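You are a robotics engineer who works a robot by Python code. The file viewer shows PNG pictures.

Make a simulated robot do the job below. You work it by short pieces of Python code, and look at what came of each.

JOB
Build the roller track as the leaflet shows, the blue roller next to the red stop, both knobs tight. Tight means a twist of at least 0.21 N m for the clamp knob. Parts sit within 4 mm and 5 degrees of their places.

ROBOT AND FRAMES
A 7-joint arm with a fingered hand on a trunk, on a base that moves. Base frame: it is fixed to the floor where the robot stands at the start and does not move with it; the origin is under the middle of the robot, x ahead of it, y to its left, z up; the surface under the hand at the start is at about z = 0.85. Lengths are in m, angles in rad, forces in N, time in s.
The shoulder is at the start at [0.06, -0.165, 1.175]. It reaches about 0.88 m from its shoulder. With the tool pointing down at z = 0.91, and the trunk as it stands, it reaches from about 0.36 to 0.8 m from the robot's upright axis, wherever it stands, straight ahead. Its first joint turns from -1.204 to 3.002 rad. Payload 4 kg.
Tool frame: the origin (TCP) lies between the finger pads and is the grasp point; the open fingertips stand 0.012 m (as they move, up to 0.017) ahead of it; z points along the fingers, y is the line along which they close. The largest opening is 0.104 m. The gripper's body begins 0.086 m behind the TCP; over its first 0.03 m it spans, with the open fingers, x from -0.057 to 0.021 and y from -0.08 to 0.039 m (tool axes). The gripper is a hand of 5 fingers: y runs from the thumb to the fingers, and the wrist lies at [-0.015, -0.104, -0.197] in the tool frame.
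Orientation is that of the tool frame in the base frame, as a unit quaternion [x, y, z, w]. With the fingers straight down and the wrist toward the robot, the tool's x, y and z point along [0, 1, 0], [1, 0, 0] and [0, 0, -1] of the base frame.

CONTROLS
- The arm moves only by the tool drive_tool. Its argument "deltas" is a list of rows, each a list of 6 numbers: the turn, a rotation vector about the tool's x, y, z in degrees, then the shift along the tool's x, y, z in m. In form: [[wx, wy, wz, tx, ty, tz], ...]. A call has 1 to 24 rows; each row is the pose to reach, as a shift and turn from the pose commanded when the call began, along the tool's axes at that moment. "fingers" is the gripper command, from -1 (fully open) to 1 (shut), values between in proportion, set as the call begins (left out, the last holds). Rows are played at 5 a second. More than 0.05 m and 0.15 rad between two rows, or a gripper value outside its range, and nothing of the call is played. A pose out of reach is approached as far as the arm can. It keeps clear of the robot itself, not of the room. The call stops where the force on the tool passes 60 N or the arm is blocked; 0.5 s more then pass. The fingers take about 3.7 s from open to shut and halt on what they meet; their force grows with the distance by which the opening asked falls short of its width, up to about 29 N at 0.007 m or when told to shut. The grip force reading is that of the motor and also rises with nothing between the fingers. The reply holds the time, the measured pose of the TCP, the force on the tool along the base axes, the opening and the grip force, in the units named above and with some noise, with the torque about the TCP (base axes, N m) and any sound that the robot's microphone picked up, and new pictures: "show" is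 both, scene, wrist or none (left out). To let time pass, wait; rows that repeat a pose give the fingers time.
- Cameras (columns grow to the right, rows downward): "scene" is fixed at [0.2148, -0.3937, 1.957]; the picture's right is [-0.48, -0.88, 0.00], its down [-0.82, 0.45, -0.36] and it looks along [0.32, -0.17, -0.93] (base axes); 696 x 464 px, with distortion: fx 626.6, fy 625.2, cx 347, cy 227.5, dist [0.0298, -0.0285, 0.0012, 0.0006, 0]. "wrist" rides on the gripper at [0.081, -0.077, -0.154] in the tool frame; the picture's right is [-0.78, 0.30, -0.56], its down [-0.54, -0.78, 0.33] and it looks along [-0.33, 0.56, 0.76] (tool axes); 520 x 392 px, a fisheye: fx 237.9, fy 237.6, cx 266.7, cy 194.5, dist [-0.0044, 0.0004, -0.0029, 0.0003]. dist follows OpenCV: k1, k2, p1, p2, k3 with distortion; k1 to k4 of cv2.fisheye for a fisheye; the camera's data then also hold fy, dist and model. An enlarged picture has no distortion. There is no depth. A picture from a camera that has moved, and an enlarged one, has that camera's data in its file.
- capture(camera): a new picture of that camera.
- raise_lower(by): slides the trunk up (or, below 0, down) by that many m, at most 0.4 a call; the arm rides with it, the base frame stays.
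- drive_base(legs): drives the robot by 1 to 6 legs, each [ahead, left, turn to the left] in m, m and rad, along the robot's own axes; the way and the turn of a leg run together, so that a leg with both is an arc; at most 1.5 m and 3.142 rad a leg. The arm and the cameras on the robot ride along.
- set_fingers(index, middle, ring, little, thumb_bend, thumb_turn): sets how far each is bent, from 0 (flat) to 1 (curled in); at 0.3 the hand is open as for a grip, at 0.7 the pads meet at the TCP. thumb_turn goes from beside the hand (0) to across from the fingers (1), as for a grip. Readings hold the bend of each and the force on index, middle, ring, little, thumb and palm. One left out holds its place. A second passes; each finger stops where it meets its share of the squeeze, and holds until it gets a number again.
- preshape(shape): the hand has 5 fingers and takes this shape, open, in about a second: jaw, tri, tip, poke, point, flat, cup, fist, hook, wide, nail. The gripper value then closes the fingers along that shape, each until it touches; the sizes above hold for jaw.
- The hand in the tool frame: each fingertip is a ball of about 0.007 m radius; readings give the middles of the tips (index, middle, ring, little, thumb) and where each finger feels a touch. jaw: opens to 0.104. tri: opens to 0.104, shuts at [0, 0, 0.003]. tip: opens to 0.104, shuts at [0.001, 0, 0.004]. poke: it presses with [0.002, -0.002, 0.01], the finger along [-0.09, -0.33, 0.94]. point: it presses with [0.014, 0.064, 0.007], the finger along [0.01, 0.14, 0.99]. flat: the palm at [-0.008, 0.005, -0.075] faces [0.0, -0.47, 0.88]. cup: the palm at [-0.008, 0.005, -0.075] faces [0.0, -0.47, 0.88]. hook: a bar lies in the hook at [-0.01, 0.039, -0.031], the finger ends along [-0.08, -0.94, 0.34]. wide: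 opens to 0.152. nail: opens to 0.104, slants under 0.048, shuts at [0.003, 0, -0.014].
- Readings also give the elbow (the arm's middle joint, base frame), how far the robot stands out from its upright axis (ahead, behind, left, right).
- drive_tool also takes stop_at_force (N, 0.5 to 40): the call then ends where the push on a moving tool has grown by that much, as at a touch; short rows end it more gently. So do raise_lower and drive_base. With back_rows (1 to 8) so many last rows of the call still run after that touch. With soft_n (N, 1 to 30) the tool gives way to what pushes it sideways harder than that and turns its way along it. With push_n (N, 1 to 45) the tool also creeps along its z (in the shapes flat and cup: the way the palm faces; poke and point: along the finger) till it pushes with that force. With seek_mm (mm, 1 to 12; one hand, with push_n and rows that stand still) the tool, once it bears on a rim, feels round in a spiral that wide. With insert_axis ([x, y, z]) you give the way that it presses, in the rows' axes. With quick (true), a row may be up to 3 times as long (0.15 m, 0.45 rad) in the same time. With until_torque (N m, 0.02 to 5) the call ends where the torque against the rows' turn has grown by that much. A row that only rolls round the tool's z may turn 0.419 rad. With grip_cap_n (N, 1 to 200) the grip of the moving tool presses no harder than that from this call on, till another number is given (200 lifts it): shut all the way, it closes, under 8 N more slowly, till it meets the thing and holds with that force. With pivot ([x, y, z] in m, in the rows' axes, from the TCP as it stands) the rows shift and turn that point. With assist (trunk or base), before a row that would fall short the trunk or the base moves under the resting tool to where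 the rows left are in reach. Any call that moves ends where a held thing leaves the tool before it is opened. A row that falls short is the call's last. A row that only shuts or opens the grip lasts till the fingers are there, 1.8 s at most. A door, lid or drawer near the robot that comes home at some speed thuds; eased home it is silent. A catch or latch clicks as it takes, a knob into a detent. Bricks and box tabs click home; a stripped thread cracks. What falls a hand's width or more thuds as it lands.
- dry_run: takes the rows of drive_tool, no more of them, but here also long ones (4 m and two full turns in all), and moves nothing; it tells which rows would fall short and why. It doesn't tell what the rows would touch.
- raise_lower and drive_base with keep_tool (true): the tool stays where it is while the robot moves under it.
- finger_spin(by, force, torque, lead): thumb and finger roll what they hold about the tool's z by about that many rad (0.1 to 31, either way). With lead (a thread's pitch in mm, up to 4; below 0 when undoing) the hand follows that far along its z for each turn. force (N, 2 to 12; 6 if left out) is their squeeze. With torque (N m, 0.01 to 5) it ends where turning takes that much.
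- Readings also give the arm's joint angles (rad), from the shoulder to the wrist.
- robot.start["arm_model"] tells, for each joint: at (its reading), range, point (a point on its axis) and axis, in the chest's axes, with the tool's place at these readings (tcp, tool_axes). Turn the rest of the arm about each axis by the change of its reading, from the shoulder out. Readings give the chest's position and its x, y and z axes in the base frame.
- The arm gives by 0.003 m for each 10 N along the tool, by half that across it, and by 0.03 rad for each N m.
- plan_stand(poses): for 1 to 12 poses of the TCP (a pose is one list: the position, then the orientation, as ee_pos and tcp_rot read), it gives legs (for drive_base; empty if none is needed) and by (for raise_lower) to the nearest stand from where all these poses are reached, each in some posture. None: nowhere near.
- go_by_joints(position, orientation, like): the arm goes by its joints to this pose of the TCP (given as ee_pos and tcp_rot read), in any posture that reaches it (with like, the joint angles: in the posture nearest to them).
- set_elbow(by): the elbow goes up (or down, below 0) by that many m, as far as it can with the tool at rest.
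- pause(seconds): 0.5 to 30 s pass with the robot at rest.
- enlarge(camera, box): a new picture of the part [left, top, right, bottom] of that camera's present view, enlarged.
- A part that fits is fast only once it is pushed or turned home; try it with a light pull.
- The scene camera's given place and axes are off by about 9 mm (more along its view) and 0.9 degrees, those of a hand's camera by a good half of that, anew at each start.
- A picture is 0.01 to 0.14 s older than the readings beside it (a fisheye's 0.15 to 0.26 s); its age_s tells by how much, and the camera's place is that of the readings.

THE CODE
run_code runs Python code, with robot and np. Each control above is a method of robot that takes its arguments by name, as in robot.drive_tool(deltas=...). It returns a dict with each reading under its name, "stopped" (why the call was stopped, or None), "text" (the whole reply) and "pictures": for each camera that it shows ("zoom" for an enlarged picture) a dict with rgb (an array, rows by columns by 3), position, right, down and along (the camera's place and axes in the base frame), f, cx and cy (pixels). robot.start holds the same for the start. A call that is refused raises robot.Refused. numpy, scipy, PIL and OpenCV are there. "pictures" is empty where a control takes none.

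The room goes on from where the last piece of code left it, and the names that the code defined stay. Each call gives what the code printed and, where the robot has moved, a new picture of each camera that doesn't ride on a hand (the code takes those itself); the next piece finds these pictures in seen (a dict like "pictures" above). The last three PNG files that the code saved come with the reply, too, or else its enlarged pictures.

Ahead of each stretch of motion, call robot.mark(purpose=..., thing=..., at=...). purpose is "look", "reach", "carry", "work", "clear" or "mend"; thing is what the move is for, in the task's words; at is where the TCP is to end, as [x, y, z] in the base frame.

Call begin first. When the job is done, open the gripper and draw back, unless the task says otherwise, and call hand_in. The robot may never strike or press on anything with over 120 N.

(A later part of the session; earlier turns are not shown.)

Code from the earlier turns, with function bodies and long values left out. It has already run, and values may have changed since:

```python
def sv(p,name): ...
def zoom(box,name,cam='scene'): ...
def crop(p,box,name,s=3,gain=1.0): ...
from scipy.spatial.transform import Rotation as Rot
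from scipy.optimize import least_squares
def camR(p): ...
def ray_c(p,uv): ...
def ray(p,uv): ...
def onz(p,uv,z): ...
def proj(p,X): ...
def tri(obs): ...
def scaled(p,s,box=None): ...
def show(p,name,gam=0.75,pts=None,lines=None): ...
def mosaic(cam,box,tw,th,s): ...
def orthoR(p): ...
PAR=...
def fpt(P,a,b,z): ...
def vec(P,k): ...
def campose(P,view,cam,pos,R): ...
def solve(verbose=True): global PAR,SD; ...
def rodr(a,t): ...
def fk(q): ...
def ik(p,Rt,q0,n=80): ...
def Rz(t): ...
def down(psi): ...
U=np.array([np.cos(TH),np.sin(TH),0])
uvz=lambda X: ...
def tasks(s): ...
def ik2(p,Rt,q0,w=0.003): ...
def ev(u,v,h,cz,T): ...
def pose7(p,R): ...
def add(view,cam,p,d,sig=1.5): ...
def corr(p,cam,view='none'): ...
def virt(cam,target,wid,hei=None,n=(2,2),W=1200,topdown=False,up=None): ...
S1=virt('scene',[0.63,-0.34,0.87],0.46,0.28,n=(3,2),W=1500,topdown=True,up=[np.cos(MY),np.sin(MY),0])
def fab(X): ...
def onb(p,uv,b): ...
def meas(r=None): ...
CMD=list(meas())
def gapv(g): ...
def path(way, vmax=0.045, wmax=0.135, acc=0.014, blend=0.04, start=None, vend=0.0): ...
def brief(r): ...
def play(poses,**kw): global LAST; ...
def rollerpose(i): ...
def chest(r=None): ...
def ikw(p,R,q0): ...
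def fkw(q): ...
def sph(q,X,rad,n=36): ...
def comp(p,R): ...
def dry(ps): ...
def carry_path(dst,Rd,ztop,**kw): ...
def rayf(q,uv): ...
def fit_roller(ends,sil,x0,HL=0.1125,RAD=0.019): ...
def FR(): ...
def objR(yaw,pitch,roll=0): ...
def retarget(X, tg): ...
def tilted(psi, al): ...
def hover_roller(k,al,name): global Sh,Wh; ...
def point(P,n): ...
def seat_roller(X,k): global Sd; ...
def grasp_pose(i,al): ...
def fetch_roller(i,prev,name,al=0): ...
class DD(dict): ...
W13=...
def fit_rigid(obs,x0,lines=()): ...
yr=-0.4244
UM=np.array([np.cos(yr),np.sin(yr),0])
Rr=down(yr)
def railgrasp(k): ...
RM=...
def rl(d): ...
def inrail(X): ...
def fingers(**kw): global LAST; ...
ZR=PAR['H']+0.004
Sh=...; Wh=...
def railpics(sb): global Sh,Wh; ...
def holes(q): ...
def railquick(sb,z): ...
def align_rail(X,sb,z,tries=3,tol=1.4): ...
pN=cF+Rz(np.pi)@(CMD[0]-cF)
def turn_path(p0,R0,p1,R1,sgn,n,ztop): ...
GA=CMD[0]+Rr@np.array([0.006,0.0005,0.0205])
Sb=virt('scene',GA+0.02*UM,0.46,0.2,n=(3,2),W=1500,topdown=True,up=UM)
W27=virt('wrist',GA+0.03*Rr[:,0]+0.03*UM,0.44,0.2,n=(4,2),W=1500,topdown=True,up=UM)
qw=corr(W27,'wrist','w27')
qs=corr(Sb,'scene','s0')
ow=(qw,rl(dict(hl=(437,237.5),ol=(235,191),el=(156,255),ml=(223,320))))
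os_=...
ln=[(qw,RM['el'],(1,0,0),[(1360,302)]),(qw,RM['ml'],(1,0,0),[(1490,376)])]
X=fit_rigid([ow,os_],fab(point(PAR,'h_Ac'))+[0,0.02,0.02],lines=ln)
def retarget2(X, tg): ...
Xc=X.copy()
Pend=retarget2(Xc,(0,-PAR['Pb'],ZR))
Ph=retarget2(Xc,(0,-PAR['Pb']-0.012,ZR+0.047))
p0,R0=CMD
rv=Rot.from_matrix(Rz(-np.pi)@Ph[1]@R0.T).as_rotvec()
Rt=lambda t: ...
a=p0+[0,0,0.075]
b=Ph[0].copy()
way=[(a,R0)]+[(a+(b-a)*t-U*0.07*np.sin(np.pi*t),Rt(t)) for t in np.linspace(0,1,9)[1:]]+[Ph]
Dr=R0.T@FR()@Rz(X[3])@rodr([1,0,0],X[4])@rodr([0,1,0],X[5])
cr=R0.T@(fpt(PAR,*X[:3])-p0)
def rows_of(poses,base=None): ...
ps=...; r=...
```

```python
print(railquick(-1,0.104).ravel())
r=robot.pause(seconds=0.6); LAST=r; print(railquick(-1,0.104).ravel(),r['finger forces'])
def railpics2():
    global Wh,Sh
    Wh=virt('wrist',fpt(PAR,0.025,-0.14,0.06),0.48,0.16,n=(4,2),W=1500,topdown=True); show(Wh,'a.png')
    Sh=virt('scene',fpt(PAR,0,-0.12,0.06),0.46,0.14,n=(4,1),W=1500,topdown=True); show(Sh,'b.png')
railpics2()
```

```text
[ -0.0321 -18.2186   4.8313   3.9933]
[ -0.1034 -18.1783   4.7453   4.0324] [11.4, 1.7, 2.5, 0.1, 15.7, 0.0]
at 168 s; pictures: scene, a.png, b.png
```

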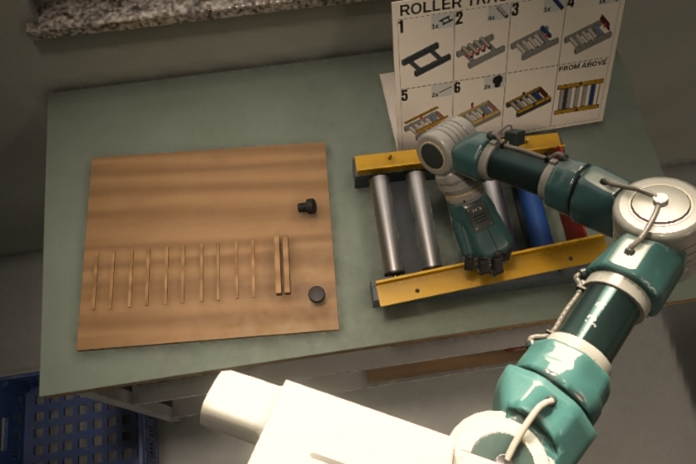

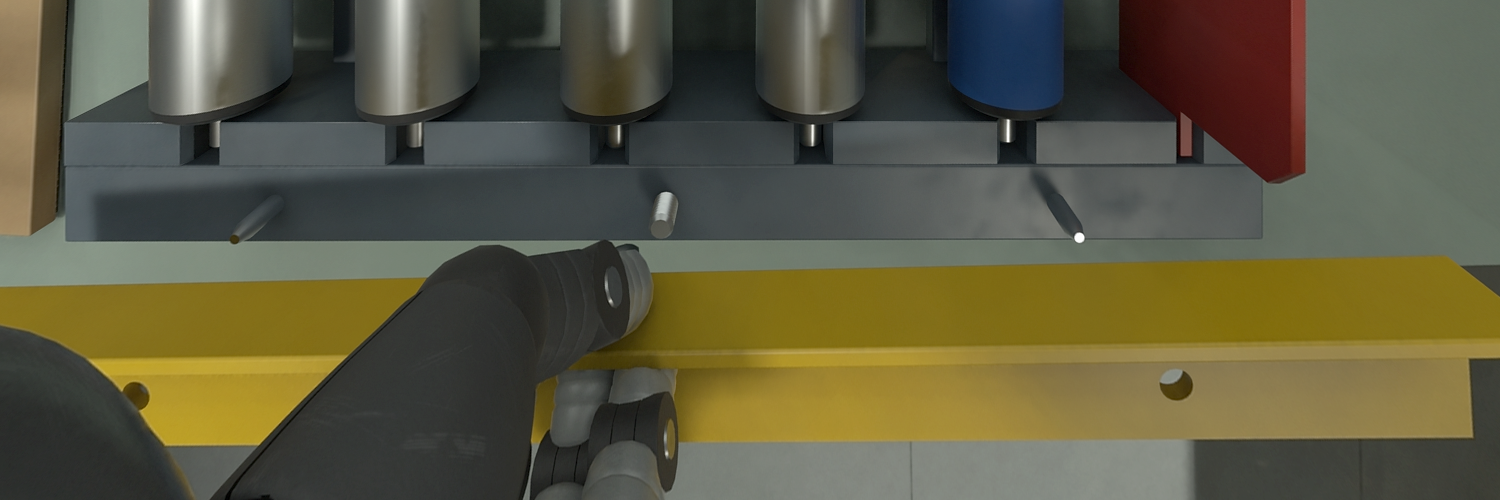

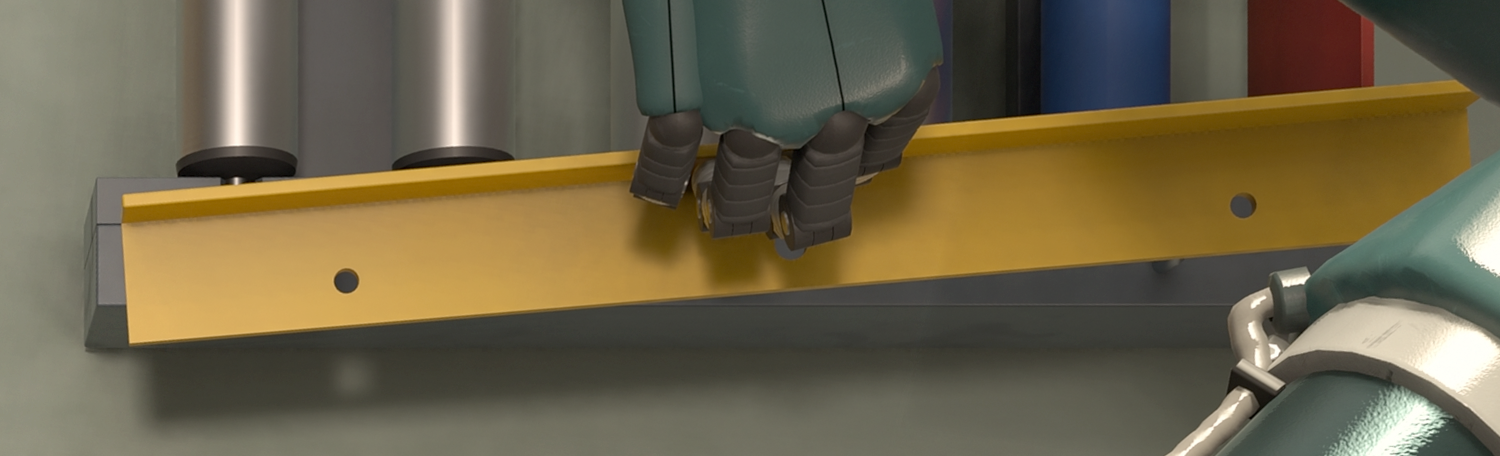

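```python
RN_={k:(v[0],-v[1],v[2]) for k,v in RM.items()}
def rn(d): return [(RN_[k],uv) for k,uv in d.items()]
add('w28','wrist',Wh,{'N_il':(64,123),'N_ml':(65,166),'N_ol':(66,240),'N_or':(1263,238),'N_pl':(234,239),'N_s':(661,227),'N_pr':(1079,238),'N_n0lm':(181,166),'N_n0rm':(220,166),'N_n1lm':(386,165.5),'N_n1rm':(424,165.5),'N_n3rm':(833,165),'N_n4lm':(997,164.5),'N_n4rm':(1036,164.5),'N_n5lm':(1176,164.5)},1.5)
solve(); qw=corr(Wh,'wrist','w28'); qs=corr(Sh,'scene','s0'); CT=np.array([0.081,-0.077,-0.154])+meas()[1].T@Wh['R0']@vec(PAR,'wrist.t'); print(CT,vec(PAR,'w28.t'))
ow=(qw,rn(dict(hl=(135,396),hr=(1176,384),mr=(1447,256),**{'or':(1472,437)}))); os_=(qs,rn(dict(hl=(346,280.5),hr=(1243,205),ol=(129,343),el=(123,194),fl=(123,206))))
ln=[(qw,RN_['ml'],(1,0,0),[(0,287)])]
X=fit_rigid([ow,os_],[0,-0.138,0.1],lines=ln); inrail(X); ZR=PAR['H']+0.004
Xc=X.copy(); Xc[4]-=0.03
P1=retarget(Xc,(0,-PAR['Pb']-0.010,0.100)); P2=retarget(Xc,(0,-PAR['Pb']-0.004,0.0785))
ps=path([P1,P2],vmax=0.006,wmax=0.025,acc=0.0015,blend=0.004); print(len(ps))
if dry(ps) and np.abs(X[3:]).max()<0.2:
    r=play(ps+ps[-1:]*3); print(r['fingertips']); railpics2()
```

```text
rms 0.43344835544862953 bad []
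fx=0.4904(0.0004), fy=-0.8026(0.0005), fyaw=-0.3744(0.0012), L=0.1998(0.0003), Wo=0.1397(0.0002), Wm=0.1147(0.0002), Wi=0.1003(0.0002), H=0.0532(0.0005), Z0=0.8531(0.0026), Pa=0.1302(0.0002), Pb=0.1274(0.0002), Hp=0.0159(0.0003), Hs=0.0116(0.0004), z_m=0.8600(0.0026), z_h=0.8644(0.0026), z_k=0.8903(0.0027), z_a=0.8797(0.0026), z_e=0.8823(0.0027), scene.t0=0.0009(0.0020), scene.r0=0.0053(0.0018), scene.t1=0.0027(0.0022), scene.r1=-0.0013(0.0015), scene.t2=-0.0055(0.0027), scene.r2=0.0025(0.0011), wrist.t0=-0.0016(0.0015), wrist.r0=0.0004(0.0012), wrist.t1=-0.0005(0.0012), wrist.r1=-0.0041(0.0014), wrist.t2=-0.0038(0.0019), wrist.r2=0.0040(0.0011), Na=-0.1551(0.0003), Np=0.0681(0.0001), Nw=0.0065(0.0001), Sa=0.1751(0.0003), Sw=0.0046(0.0002)
[ 0.0838 -0.0792 -0.1561] [-0.0001 -0.0002  0.0003]
pose a,b,z,yaw,pitch(about a),roll(about b) [-0.     -0.1358  0.1083  0.07    0.0264 -0.0619] res [0.  0.2 0.1 0.2 0.2 0.2 0.2 0.3 0.2 0. ]
tips in rail frame [array([0.0086, 0.0185, 0.0118]), array([-0.0062,  0.0186,  0.0094]), array([0.0022, 0.0321, 0.0093])] rail rot in tool [-0.1288  0.365   2.9136]
11
every row is in reach
t 170.6 pos [ 0.3886 -0.7676  0.9459] cmd-meas [ 0.0001  0.0022 -0.0007] [-0.0018 -0.0056 -0.0009] F [0.0, 0.7, -1.7] M [-0.05, -0.04, 0.0] gap 0.0 gf 18.0 ff [11.4, 1.6, 2.6, 0.1, 15.7, 0.0] q [1.368, 1.031, -1.916, 1.497, 1.813, -1.866, -2.69] STOP: None
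    ['mean force: [0.08, 0.13, -2.62]', 'touch: [[0.0038, 0.0015, 0.0037], [-0.0082, -0.0012, 0.0017], [-0.0252, -0.0041, -0.0009], -, [-0.0011, -0.0045, 0.0032]]', "joints allow a turn about the tool's z of: [5.411, -0.349]"]
[[0.0039, 0.0068, 0.0033], [-0.0107, 0.0033, 0.004], [-0.0263, 0.0015, 0.0007], [-0.0421, 0.0013, -0.0129], [0.0003, -0.0079, 0.0019]]
at 171 s; pictures: scene, a.png, b.png
```

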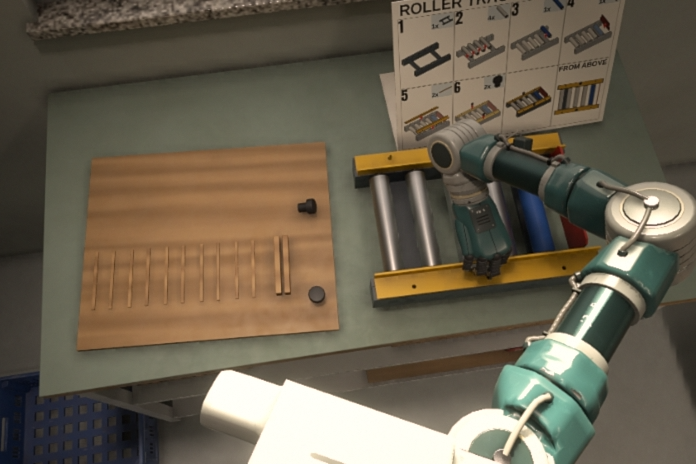

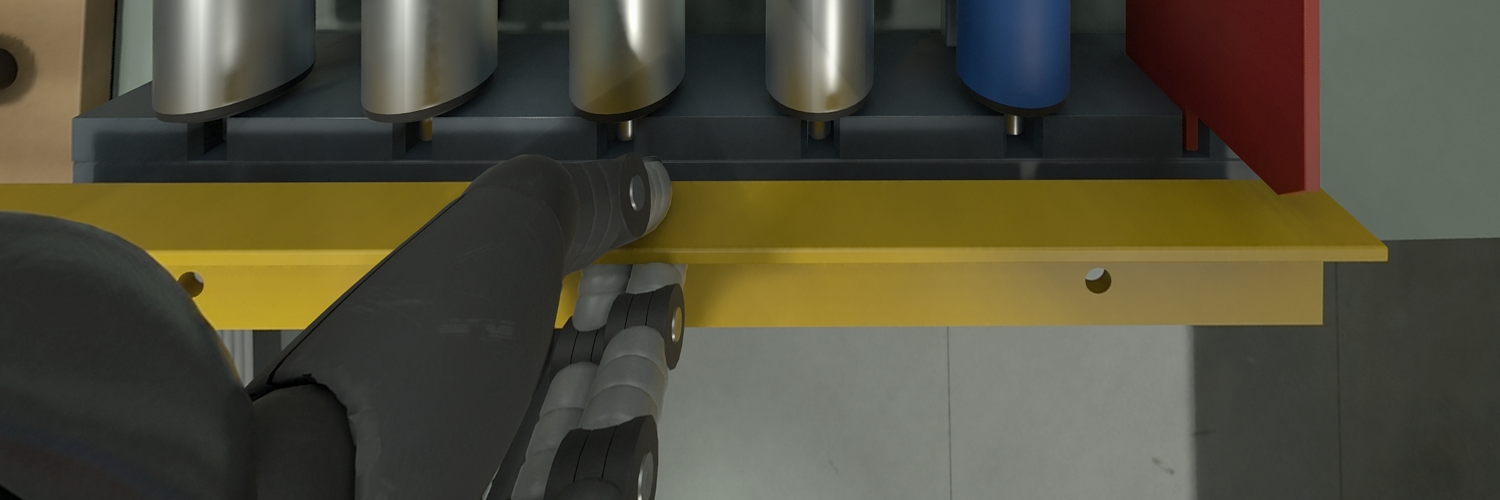

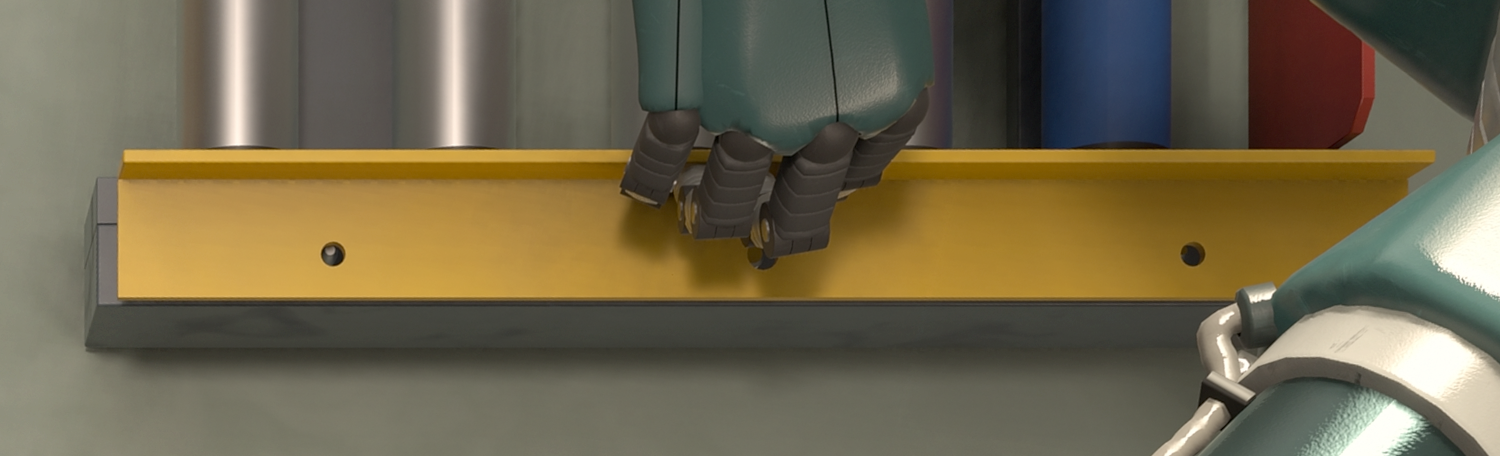

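```python
add('w29','wrist',Wh,{'N_il':(72,119),'N_ml':(73,162),'N_n0lm':(188,160),'N_n0rm':(227,160),'N_n1lm':(392,160),'N_n3lm':(800,159),'N_n4rm':(1043,158),'N_n5lm':(1182,158)},2)
solve(False); qw=corr(Wh,'wrist','w29'); qs=corr(Sh,'scene','s0')
ow=(qw,rn(dict(hl=(190.5,284),hr=(1098,280),er=(1388,246),fr=(1388,260),**{'or':(1322,324)}))); os_=(qs,rn(dict(hl=(333,253.5),hr=(1192.5,254),ol=(118,297),el=(124,150),fl=(124,162),er=(1435,151),fr=(1435,163))))
ln=[(qw,RN_['ml'],(1,0,0),[(0,184),(1250,179)])]
X=fit_rigid([ow,os_],[0,-0.13,0.08],lines=ln)
Xc=X.copy(); Xc[4]=0
if abs(X[0])<0.004 and abs(X[1]+PAR['Pb'])<0.007:
    ps=path([retarget(Xc,(0,-PAR['Pb'],0.0748))],vmax=0.002,wmax=0.008,acc=0.0012)
    r=play(ps+ps[-1:]); e=railquick(-1,0.0748); print(e.ravel())
    if np.nanmax(np.linalg.norm(e,axis=1))<1.6 and not np.isnan(e).any():
        p0,R0=CMD; dd=FR()@np.r_[-e.mean(0)/1000*0.7,0]
        r=play([(p0+dd-[0,0,d],R0) for d in(0.001,0.003,0.006,0.008,0.009)],stop_at_force=6)
railpics2()
```

```text
rms 0.4312565527353655 bad []
pose a,b,z,yaw,pitch(about a),roll(about b) [-0.0002 -0.131   0.0783  0.0001  0.0203  0.001 ] res [0.1 0.1 0.2 0.3 0.3 0.3 0.3 0.1 0.3 0.1 0.4 0.2 0.1 0.1]
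t 171.9 pos [ 0.3904 -0.7666  0.9419] cmd-meas [ 0.0016 -0.0003 -0.0002] [-0.0027 -0.0053 -0.001 ] F [-0.1, -0.1, -2.4] M [0.0, -0.01, 0.02] gap 0.0 gf 18.4 ff [11.5, 1.6, 2.4, 0.1, 15.6, 0.1] q [1.36, 1.023, -1.916, 1.482, 1.812, -1.859, -2.695] STOP: None
    ['touch: [[0.0041, 0.0022, 0.0034], [-0.009, -0.0009, 0.0024], [-0.0254, -0.0039, -0.0012], -, [-0.001, -0.0031, 0.004]]', "joints allow a turn about the tool's z of: [5.411, -0.349]"]
[-1.1765 -1.6084 -0.9844 -1.5419]
at 172 s; pictures: scene, a.png, b.png
```

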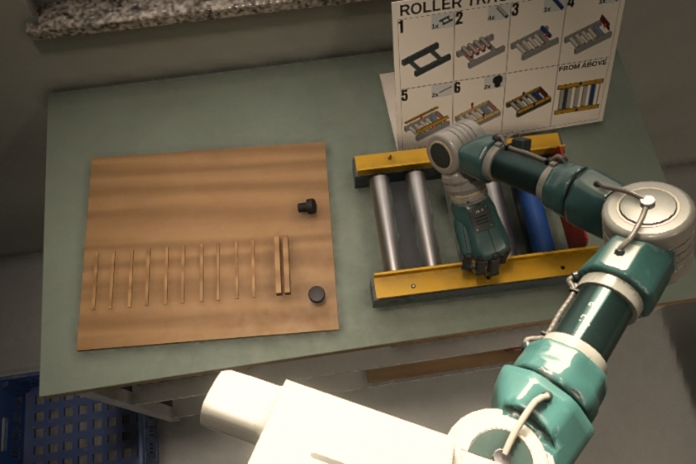

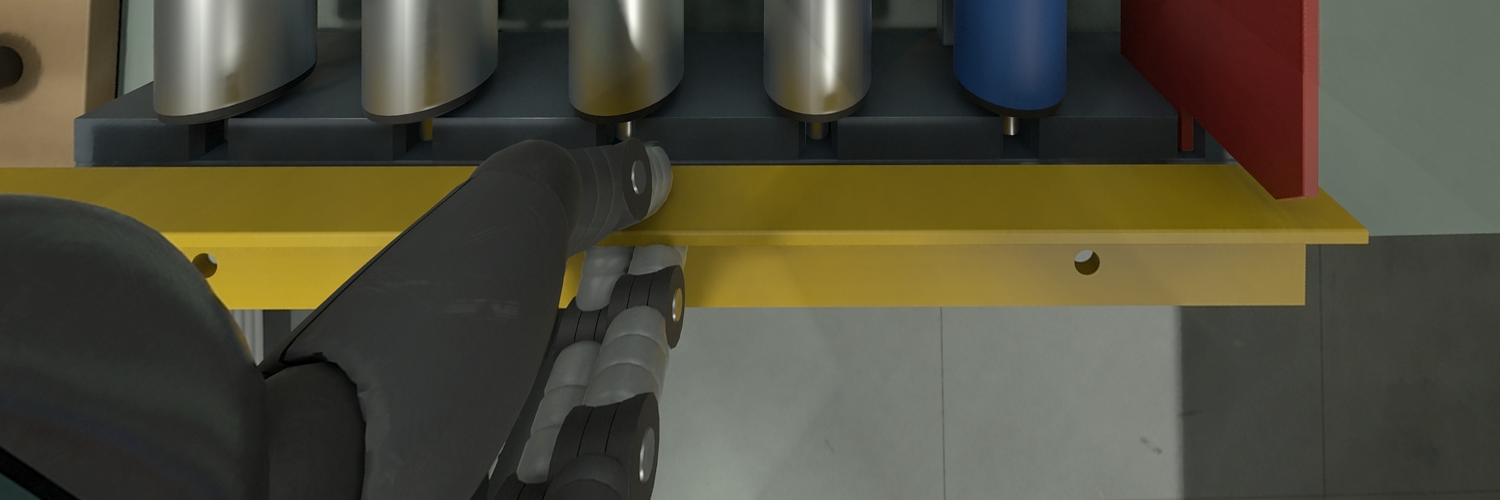

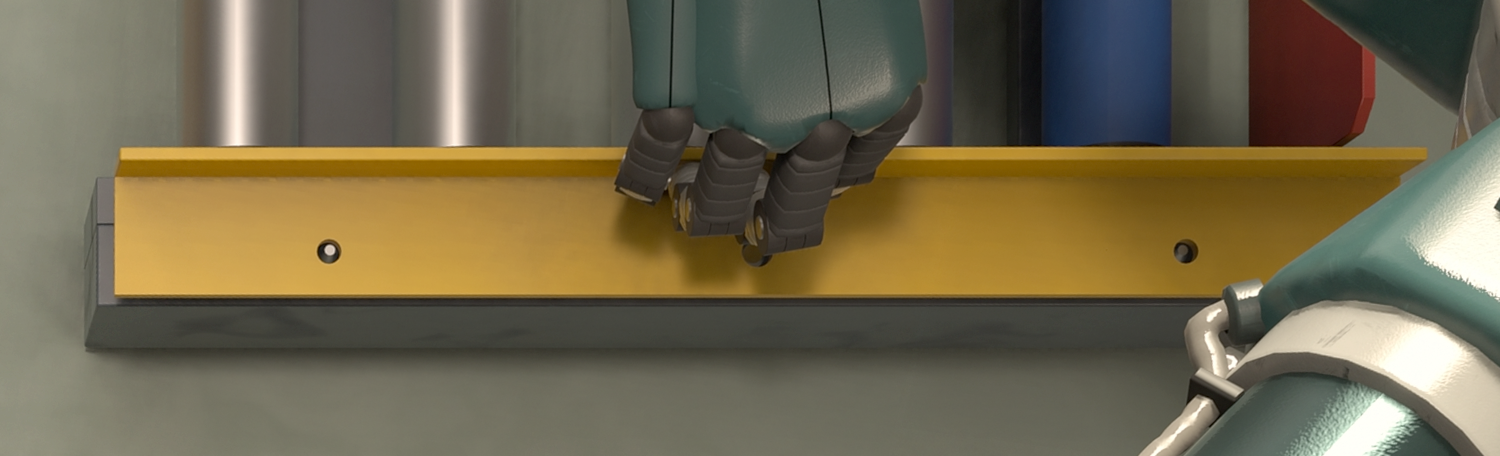

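```python
p0,R0=CMD; dd=FR()@np.r_[-e.mean(0)/1000*0.75,0]
r=play([(p0+dd-[0,0,d],R0) for d in(0.0005,0.002,0.004,0.006,0.008,0.010,0.012,0.014,0.016,0.018,0.019,0.019,0.019)],stop_at_force=7)
railpics2()
qs=corr(Sh,'scene','s0'); show(qs,'b.png',pts=proj(qs,[fpt(PAR,m[0],-PAR['Pb']+m[1],ZR+m[2]) for m in RN_.values()]))
```

```text
t 174.7 pos [ 0.3938 -0.7681  0.9257] cmd-meas [-0.001 -0.    -0.003] [-0.0027 -0.0053 -0.001 ] F [0.2, 1.0, 0.1] M [-0.02, -0.01, 0.01] gap 0.0 gf 18.1 ff [11.8, 2.0, 3.0, 0.1, 16.5, 0.0] q [1.323, 0.993, -1.915, 1.431, 1.799, -1.834, -2.721] STOP: None
    ['mean force: [-0.16, -0.53, 0.43]', 'touch: [[0.0041, 0.0019, 0.004], [-0.0098, -0.0005, 0.0013], [-0.0258, -0.0041, -0.0016], -, [-0.0003, -0.0039, 0.0038]]', "joints allow a turn about the tool's z of: [5.411, -0.349]"]
at 175 s; pictures: scene, a.png, b.png
```

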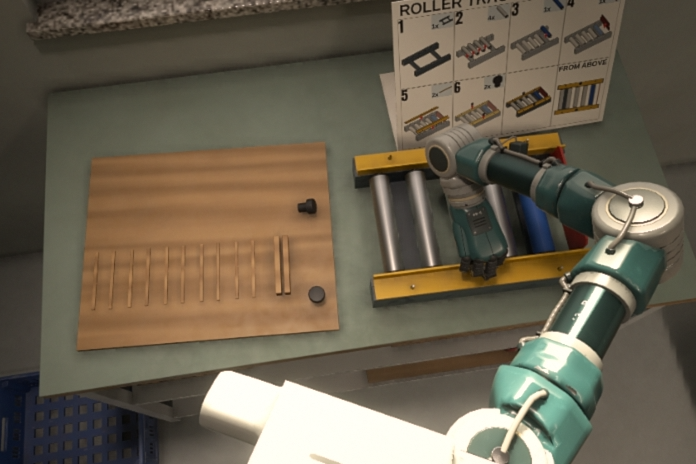

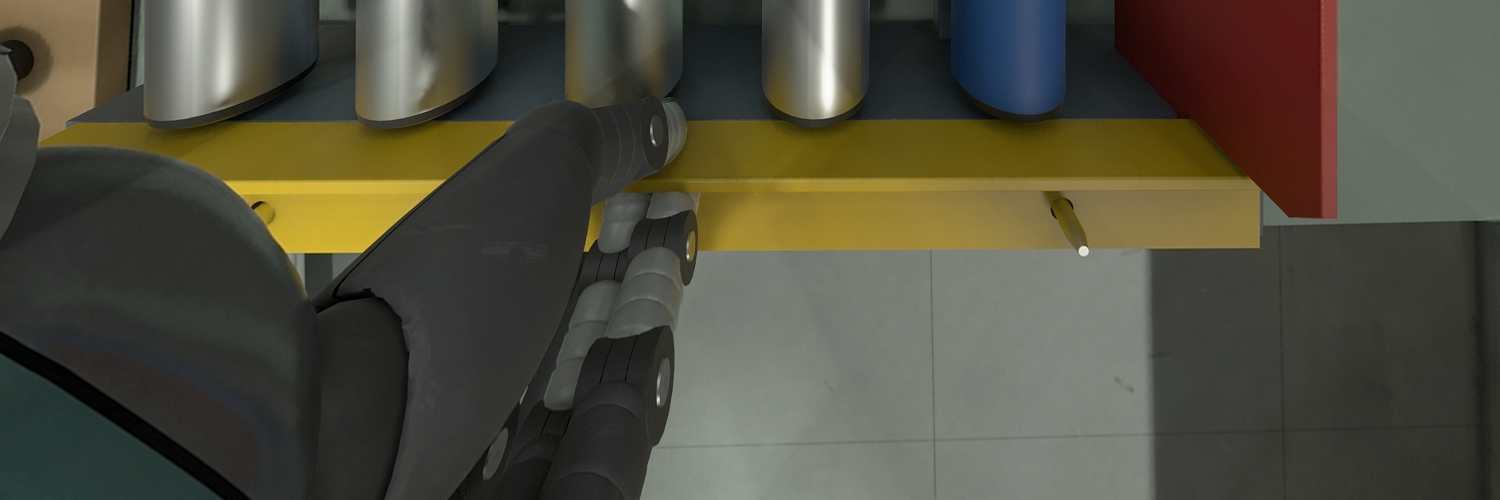

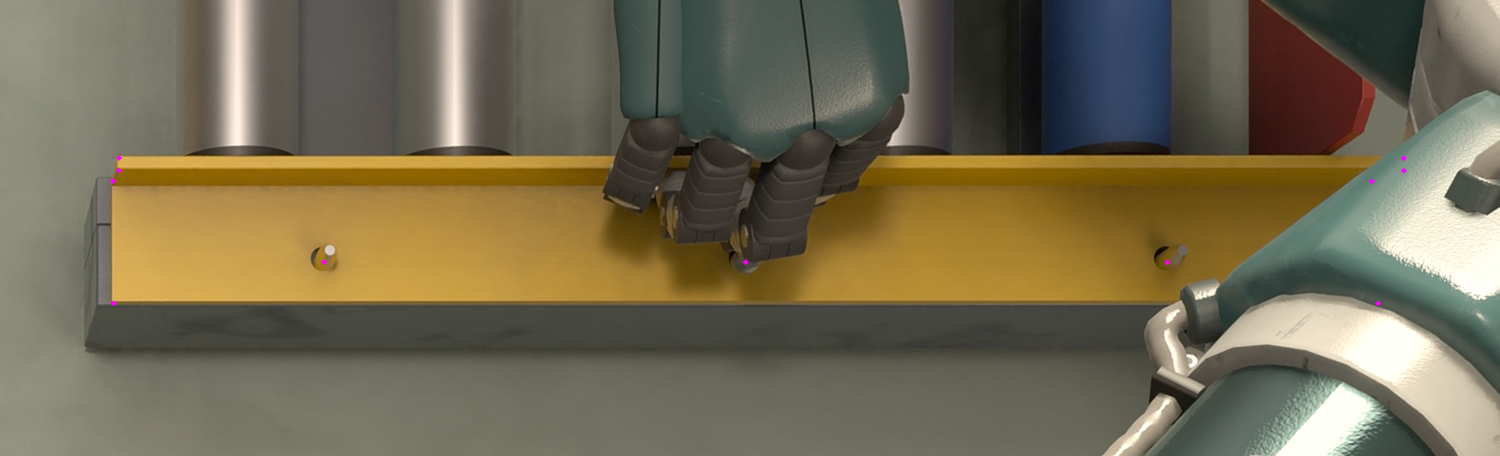

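```python
K1=point(PAR,'k_1'); print(K1,PAR['z_m']); Rk=down(yr+np.radians(75)); GK=K1-[0,0,0.006]-Rk@np.array([0.001,0.001,0.004])
robot.mark(purpose='clear',thing='second rail',at=[float(x) for x in CMD[0]+[0,0,0.04]])
r=play([tuple(CMD)],fingers=gapv(0.014)); print(r['fingertips'])
if max(r['finger forces'])<4:
    r=play(path([(CMD[0]+[0,0,0.018],CMD[1]),(CMD[0]+[0,0,0.042],Rz(-0.15)@CMD[1]@rodr([1,0,0],0.08))],vmax=0.025,acc=0.01,blend=0.01))
    robot.mark(purpose='reach',thing='first knob',at=[float(x) for x in GK])
    r=robot.preshape(shape='tip'); LAST=r; brief(r); print(r['fingertips'])
    ps=path([(GK+[0,0,0.075],Rk),(GK+[0,0,0.022],Rk)],blend=0.03,acc=0.012)
    if dry(ps+[(GK,Rk)]):
        r=play(ps+ps[-1:]*2,fingers=gapv(0.044)); print(r['fingertips'])
        Wk=virt('wrist',K1,0.2,0.16,n=(2,2),W=1100,topdown=True); show(Wk,'a.png')
        Sk=virt('scene',K1,0.14,0.11,n=(1,1),W=900,topdown=True); show(Sk,'b.png')
```

```text
[ 0.4961 -0.4864  0.8898] 0.8595065135217939
t 176.2 pos [ 0.3933 -0.7678  0.9255] cmd-meas [-0.0005 -0.0003 -0.0028] [-0.0025 -0.0054  0.0005] F [0.4, -1.1, 1.3] M [0.01, 0.0, -0.03] gap 0.0168 gf 0.1 ff [0.0, 1.0, 0.1, 0.0, 2.1, 0.0] q [1.321, 0.993, -1.915, 1.433, 1.801, -1.834, -2.719] STOP: None
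    ['mean force: [-0.16, -0.65, 1.11]', 'touch: [-, [-0.0085, 0.0191, 0.0087], -, -, [-0.0052, -0.0181, 0.011]]', "joints allow a turn about the tool's z of: [5.411, -0.349]"]
[[0.0065, 0.0142, 0.0039], [-0.0112, 0.0132, 0.0037], [-0.027, 0.0143, -0.0008], [-0.0429, 0.0165, -0.0136], [0.0006, -0.0169, 0.0028]]
t 177.7 pos [ 0.3932 -0.7672  0.9647] cmd-meas [-0.0004 -0.0009 -0.    ] [-0.0023  0.0043  0.0036] F [0.0, -0.5, -0.1] M [0.01, 0.0, -0.02] gap 0.015 gf 0.1 ff [0.0, 0.0, 0.0, 0.0, 0.0, 0.1] q [1.412, 1.114, -1.888, 1.552, 1.866, -1.817, -2.58] STOP: None
    ["joints allow a turn about the tool's z of: [5.236, -0.524]"]
t 178.6 pos [ 0.3931 -0.7673  0.965 ] cmd-meas [-0.0003 -0.0008 -0.0003] [-0.0014  0.0025 -0.0004] F [-0.7, -0.1, 0.0] M [0.02, 0.02, 0.0] gap 0.0977 gf 0.1 ff [0.0, 0.1, 0.0, 0.1, 0.1, 0.0] q [1.412, 1.114, -1.888, 1.55, 1.866, -1.817, -2.581] STOP: None
[[-0.0002, 0.0591, 0.0022], [-0.0086, -0.0033, -0.0456], [-0.0245, -0.0068, -0.0532], [-0.0364, -0.0074, -0.0573], [-0.0003, -0.0579, 0.0008]]
every row is in reach
t 183.1 pos [ 0.4956 -0.4871  0.9098] cmd-meas [ 0.0006 -0.0007 -0.    ] [-0.0007 -0.0019  0.0009] F [-0.1, 0.4, -0.3] M [-0.01, 0.0, 0.01] gap 0.0424 gf 0.1 ff [0.0, 0.1, 0.0, 0.1, 0.1, 0.1] q [1.236, 0.974, -1.906, 2.072, 0.895, -0.518, 0.271] STOP: None
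    ['mean force: [-0.25, -0.19, -0.2]', "joints allow a turn about the tool's z of: [2.443, -0.175]"]
[[0.0005, 0.0288, 0.0044], [-0.0098, -0.0036, -0.0463], [-0.0247, -0.007, -0.0554], [-0.037, -0.0078, -0.0614], [-0.0005, -0.0302, 0.0022]]
at 183 s; pictures: scene, a.png, b.png
```

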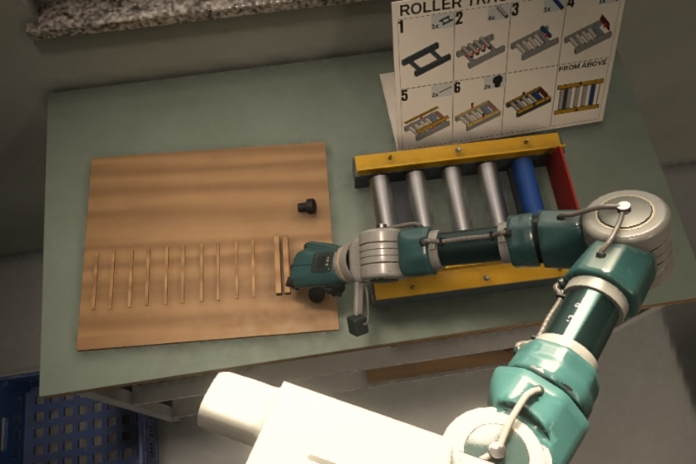

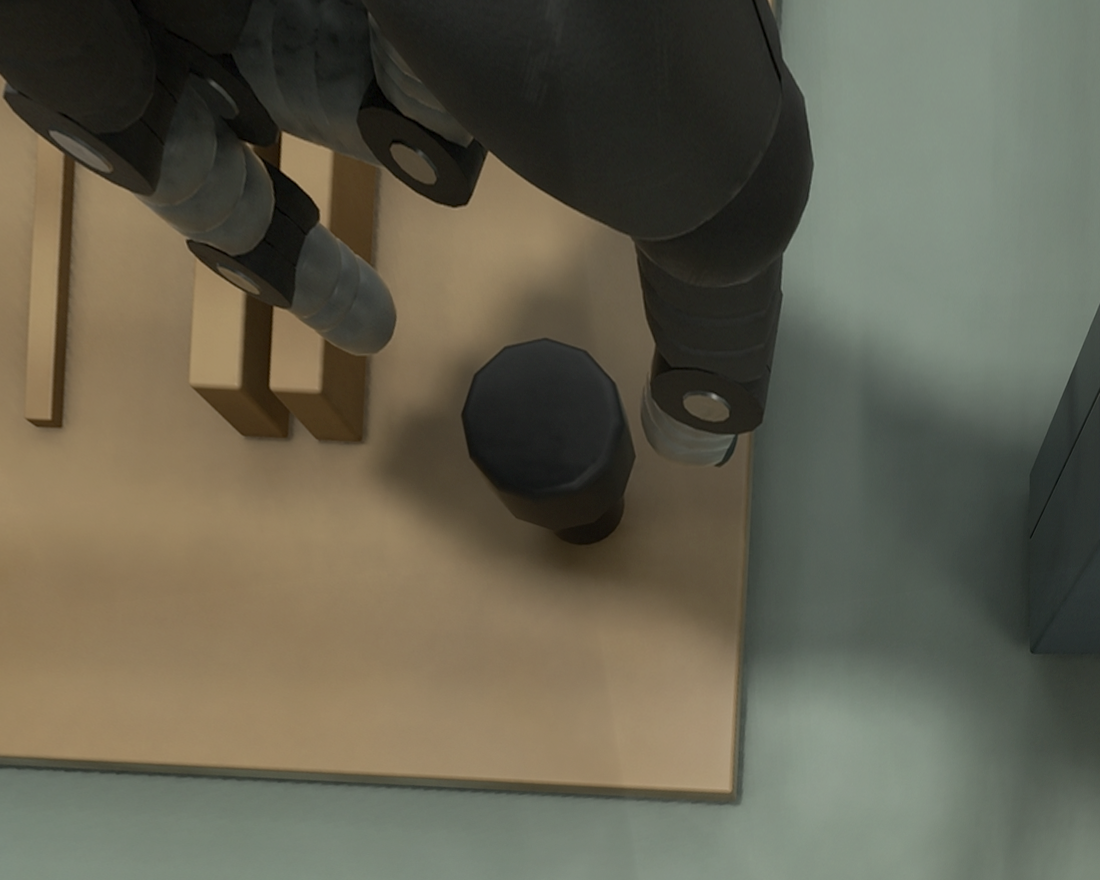

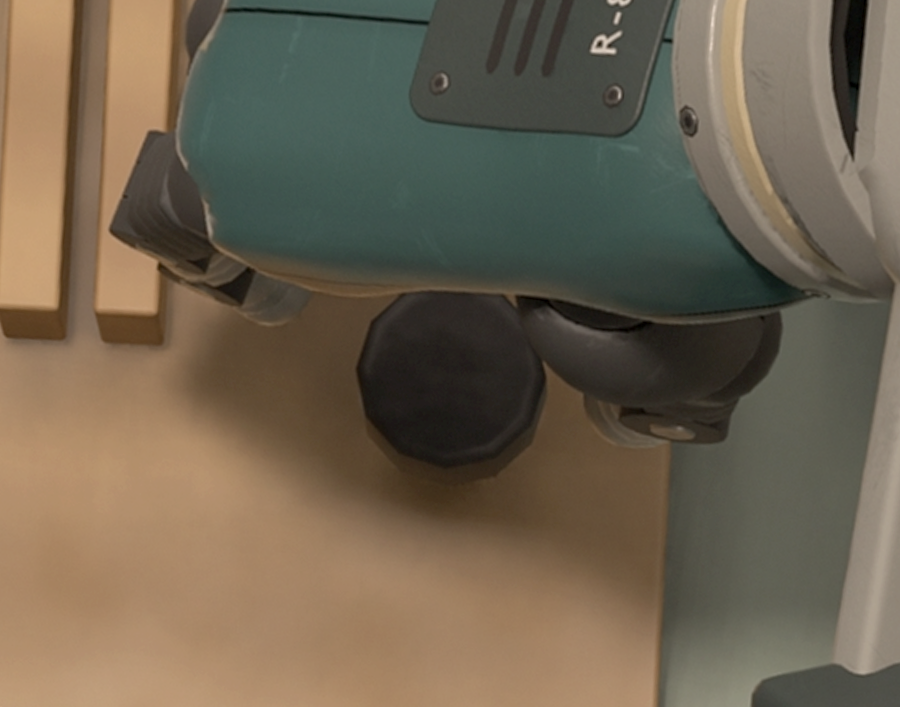

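```python
add('w30','wrist',Wk,{'k_1':(542,417),'m_br':(733,793),'N_olb':(1032,651),'N_ilb':(1030,478)},2)
solve(False); qw=corr(Wk,'wrist','w30'); qs=corr(Sk,'scene','s0'); K1=point(PAR,'k_1'); p,R=meas(); pt=qw['position']-R@CT; print('tcp by camera',Rk.T@(pt-K1),'by reading',Rk.T@(p-K1))
vis={}
for nm,uv,us,k in(('index',(354,313),(272,285),0),('thumb',(690,418),(637,398),4)):
    tp=pt+R@np.array(LAST['fingertips'][k]); vis[nm]=Rk.T@(onz(qw,uv,tp[2])-K1); T_,e=tri([(qw,uv),(qs,us)]); print(nm,vis[nm],Rk.T@(tp-K1),Rk.T@(T_-K1),e)
```

```text
rms 0.4469113661505251 bad []
tcp by camera [-0.0008  0.     -0.0192] by reading [-0.0001 -0.0009 -0.0195]
index [-0.0001  0.0287 -0.0148] [-0.0003  0.0288 -0.0148] [-0.0006  0.0294 -0.0139] [0.0, 0.0]
thumb [ 0.0004 -0.0304 -0.017 ] [-0.0013 -0.0302 -0.017 ] [-0.0011 -0.0296 -0.0141] [0.0, 0.0]
at 183 s; pictures: none, as the robot has not moved
```

```python
r=play(path([(CMD[0]+Rk@np.array([0.0005,0.0003,0.0215]),Rk)],vmax=0.006,acc=0.004),stop_at_force=3)
if not r['stopped']:
    r=play([tuple(CMD)]*2,fingers=1,grip_cap_n=8); print(r['fingertips'])
    Wk=virt('wrist',K1,0.1,0.08,n=(1,1),W=700,topdown=True); show(Wk,'c.png',0.55)
    if 0.02<r['finger_gap']<0.032 and r['finger forces'][0]>4:
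        Rn=down(PAR['fyaw']+np.radians(150)); ST=fpt(PAR,0,-PAR['Pb'],PAR['H']+PAR['Hs']); dst=ST+[0,0,0.0275]
        ps=carry_path(dst+[0,0,0.008],Rn,dst[2]+0.03,blend=0.015,acc=0.01); print(len(ps))
        if dry(ps):
            robot.mark(purpose='carry',thing='first knob',at=[float(x) for x in dst])
            r=play(ps+ps[-1:]*2); print(r['fingertips'])
            Wk=virt('wrist',ST,0.1,0.08,n=(1,1),W=1000,topdown=True); show(Wk,'a.png',0.55)
            Sk=virt('scene',ST+[0,0,0.02],0.1,0.08,n=(1,1),W=800,topdown=True); show(Sk,'b.png',0.55)
```

```text
t 184.5 pos [ 0.496  -0.4866  0.8896] cmd-meas [ 0.     -0.0007 -0.0013] [-0.0007 -0.0019  0.0009] F [0.0, 0.2, -0.6] M [0.01, 0.0, 0.0] gap 0.0424 gf 0.1 ff [0.0, 0.0, 0.1, 0.0, 0.1, 0.0] q [1.183, 0.953, -1.901, 2.025, 0.85, -0.489, 0.279] STOP: None
    ["joints allow a turn about the tool's z of: [1.92, -0.175]"]
t 186.4 pos [ 0.496  -0.4866  0.8899] cmd-meas [ 0.     -0.0007 -0.0016] [-0.0007 -0.0019  0.0009] F [-0.2, 0.3, -0.8] M [0.03, -0.04, -0.02] gap 0.0263 gf 7.3 ff [6.3, 0.0, 0.0, 0.0, 6.3, 0.1] q [1.183, 0.953, -1.901, 2.026, 0.85, -0.489, 0.279] STOP: None
    ['mean force: [-0.23, -0.09, -0.12]', 'touch: [[-0.0001, 0.0146, 0.004], -, -, -, [0.001, -0.0147, 0.0033]]', "joints allow a turn about the tool's z of: [1.92, -0.175]"]
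[[0.0005, 0.0205, 0.0045], [-0.009, -0.0045, -0.0542], [-0.0252, -0.0075, -0.0615], [-0.0359, -0.0073, -0.0684], [0.0005, -0.0185, 0.0034]]
17
every row is in reach
t 190.6 pos [ 0.3713 -0.7569  0.9533] cmd-meas [ 0.0007  0.0007 -0.0004] [-0.0044  0.0006 -0.0059] F [-0.4, -0.8, -0.2] M [0.01, 0.04, 0.01] gap 0.0265 gf 8.0 ff [7.0, 0.0, 0.0, 0.0, 7.1, 0.0] q [1.412, 1.351, -1.899, 1.679, 2.026, -1.473, -2.262] STOP: None
    ['mean force: [-0.17, 0.08, -0.46]', 'touch: [[-0.0004, 0.0149, 0.004], -, -, -, [0.001, -0.0142, 0.003]]', "joints allow a turn about the tool's z of: [1.745, -1.222]"]
[[0.0008, 0.0204, 0.0037], [-0.0087, -0.0025, -0.0579], [-0.0244, -0.0047, -0.065], [-0.0369, -0.0056, -0.0699], [0.0005, -0.0185, 0.0034]]
at 191 s; pictures: scene, c.png, a.png, b.png
```

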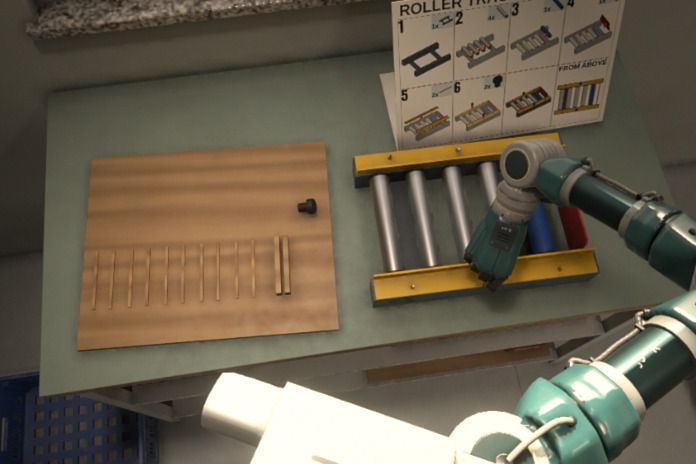

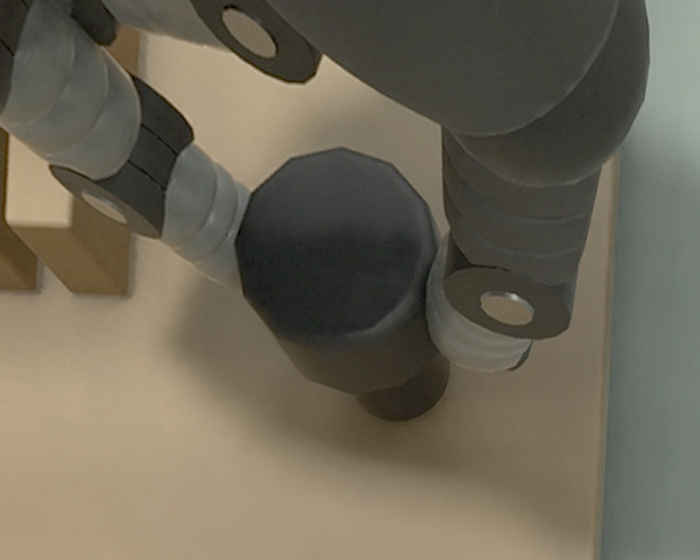

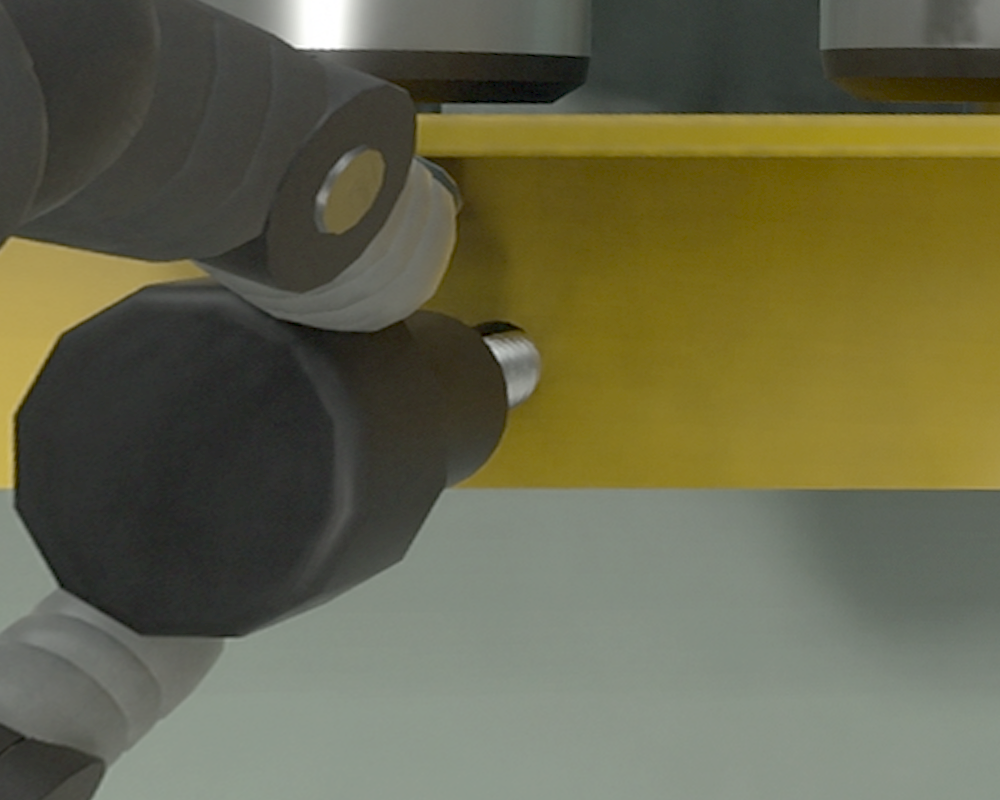

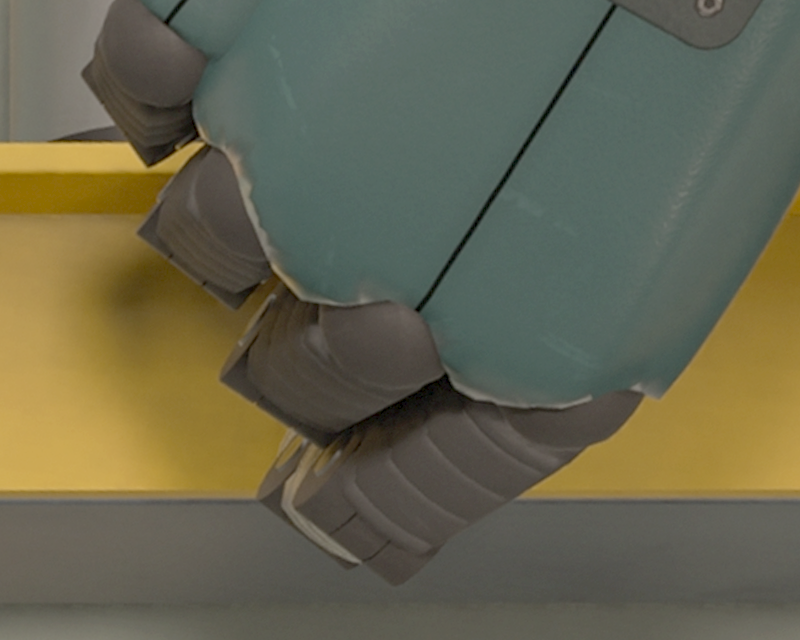

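```python
Ww=virt('wrist',fpt(PAR,0.0,-0.115,0.06),0.44,0.12,n=(4,1),W=1500,topdown=True); show(Ww,'a.png')
q=corr(W13,'wrist','w13'); print('knob across corners',np.linalg.norm(onz(q,(576,902),PAR['z_k']-0.001)-onz(q,(682,902),PAR['z_k']-0.001)),np.linalg.norm(onz(q,(629,849),PAR['z_k']-0.001)-onz(q,(630,955),PAR['z_k']-0.001)))
q=corr(S1,'scene','s0'); print(np.linalg.norm(onz(q,(1314.5,652),PAR['z_k']-0.001)-onz(q,(1412,652),PAR['z_k']-0.001)))
```

```text
knob across corners 0.029326680789909937 0.029317096144409367
0.029515307838587322
at 191 s; pictures: a.png
```

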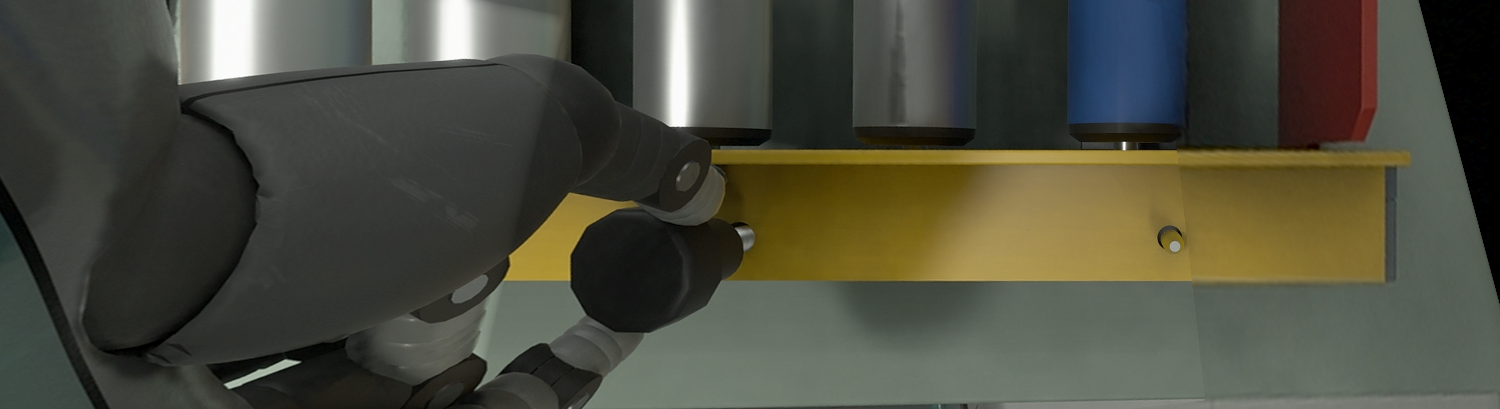

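```python
_point2=point
def point(P,n):
    if n in('F_sb','N_sb'): return fpt(P,0,(1 if n[0]=='F' else -1)*P['Pb'],P['H']+0.004)
    return _point2(P,n)
add('w31','wrist',Ww,{'N_pr':(1174.5,246),'N_or':(1396,280),'N_mr':(1397,200)},1.5); add('w31','wrist',Wk,{'N_sb':(503,367)},3)
solve(False); qw=corr(Wk,'wrist','w31'); print(vec(PAR,'w31.t'),proj(qw,point(PAR,'N_sb')))
KH=0.0303
def kaxis(x): a=np.array([x[3],x[4],1.]); return a/np.linalg.norm(a)
def fit_knob(obs,x0,zprior=None,tilt_sd=0.1,RNK=0.0085):
    # x: bottom centre (frame coords), axis slopes; obs: (picture, height on axis, radius, pixels)
    def res(x):
        ax=kaxis(x); out=[]
        for q,h,rad,uvs in obs:
            c=x[:3]+h*ax
            for uv in uvs:
                o,d=rayf(q,uv); P=o+d*((c-o)@ax)/(d@ax); out.append((np.linalg.norm(P-c)-(x[5] if rad is None else rad))/0.00015)
        out+=[x[3]/tilt_sd,x[4]/tilt_sd,(x[5]-RNK)/0.0003]
        if zprior: out.append((x[2]-zprior)/0.0005)
        return np.array(out)
    r=least_squares(res,np.r_[x0,0,0,RNK],x_scale=[1e-3]*3+[.03,.03,1e-3]); print('knob bottom',r.x[:3],'slopes',r.x[3:5],'neck r',r.x[5],'res',np.round(r.fun,1)); return r.x
p,R=meas(); pt=fab(qw['position']-R@CT); print('tcp by cam',pt,'reading',fab(p))
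ob=[(qw,KH-0.001,0.0147,[(16,418),(16,497),(60,587),(148,636),(66,331),(148,286),(245,636)]),(qw,0,None,[(425,311),(470,326),(500,365),(508,400),(497,443),(470,475),(448,487)])]
Xk=fit_knob(ob,[0,-PAR['Pb'],0.073]); Xk=fit_knob(ob,[0,-PAR['Pb'],0.073],zprior=pt[2]+0.0007-KH); print(PAR['Pb'])
```

```text
rms 0.45686169711042146 bad []
[-0.0015 -0.0007  0.0014] [[500.8615 371.2377]]
tcp by cam [-0.0004 -0.1272  0.0997] reading [ 0.0012 -0.1278  0.1004]
knob bottom [ 0.0015 -0.1278  0.0741] slopes [-0.0062 -0.0159] neck r 0.008756596671527209 res [-0.1 -0.5  1.2 -0.5 -0.2 -0.1 -0.1 -0.2  0.9 -0.1 -0.  -0.6 -0.   0.5 -0.1 -0.2  0.9]
knob bottom [-0.0001 -0.1282  0.0712] slopes [-0.0558 -0.0292] neck r 0.008890862951171242 res [ 0.1 -0.1  1.5 -0.3 -0.1  2.1  2.1 -0.5  0.9  0.3  0.4 -0.7 -0.3  0.4 -0.6 -0.3  1.3  2.1]
0.12729106900746565
at 191 s; pictures: none, as the robot has not moved
```

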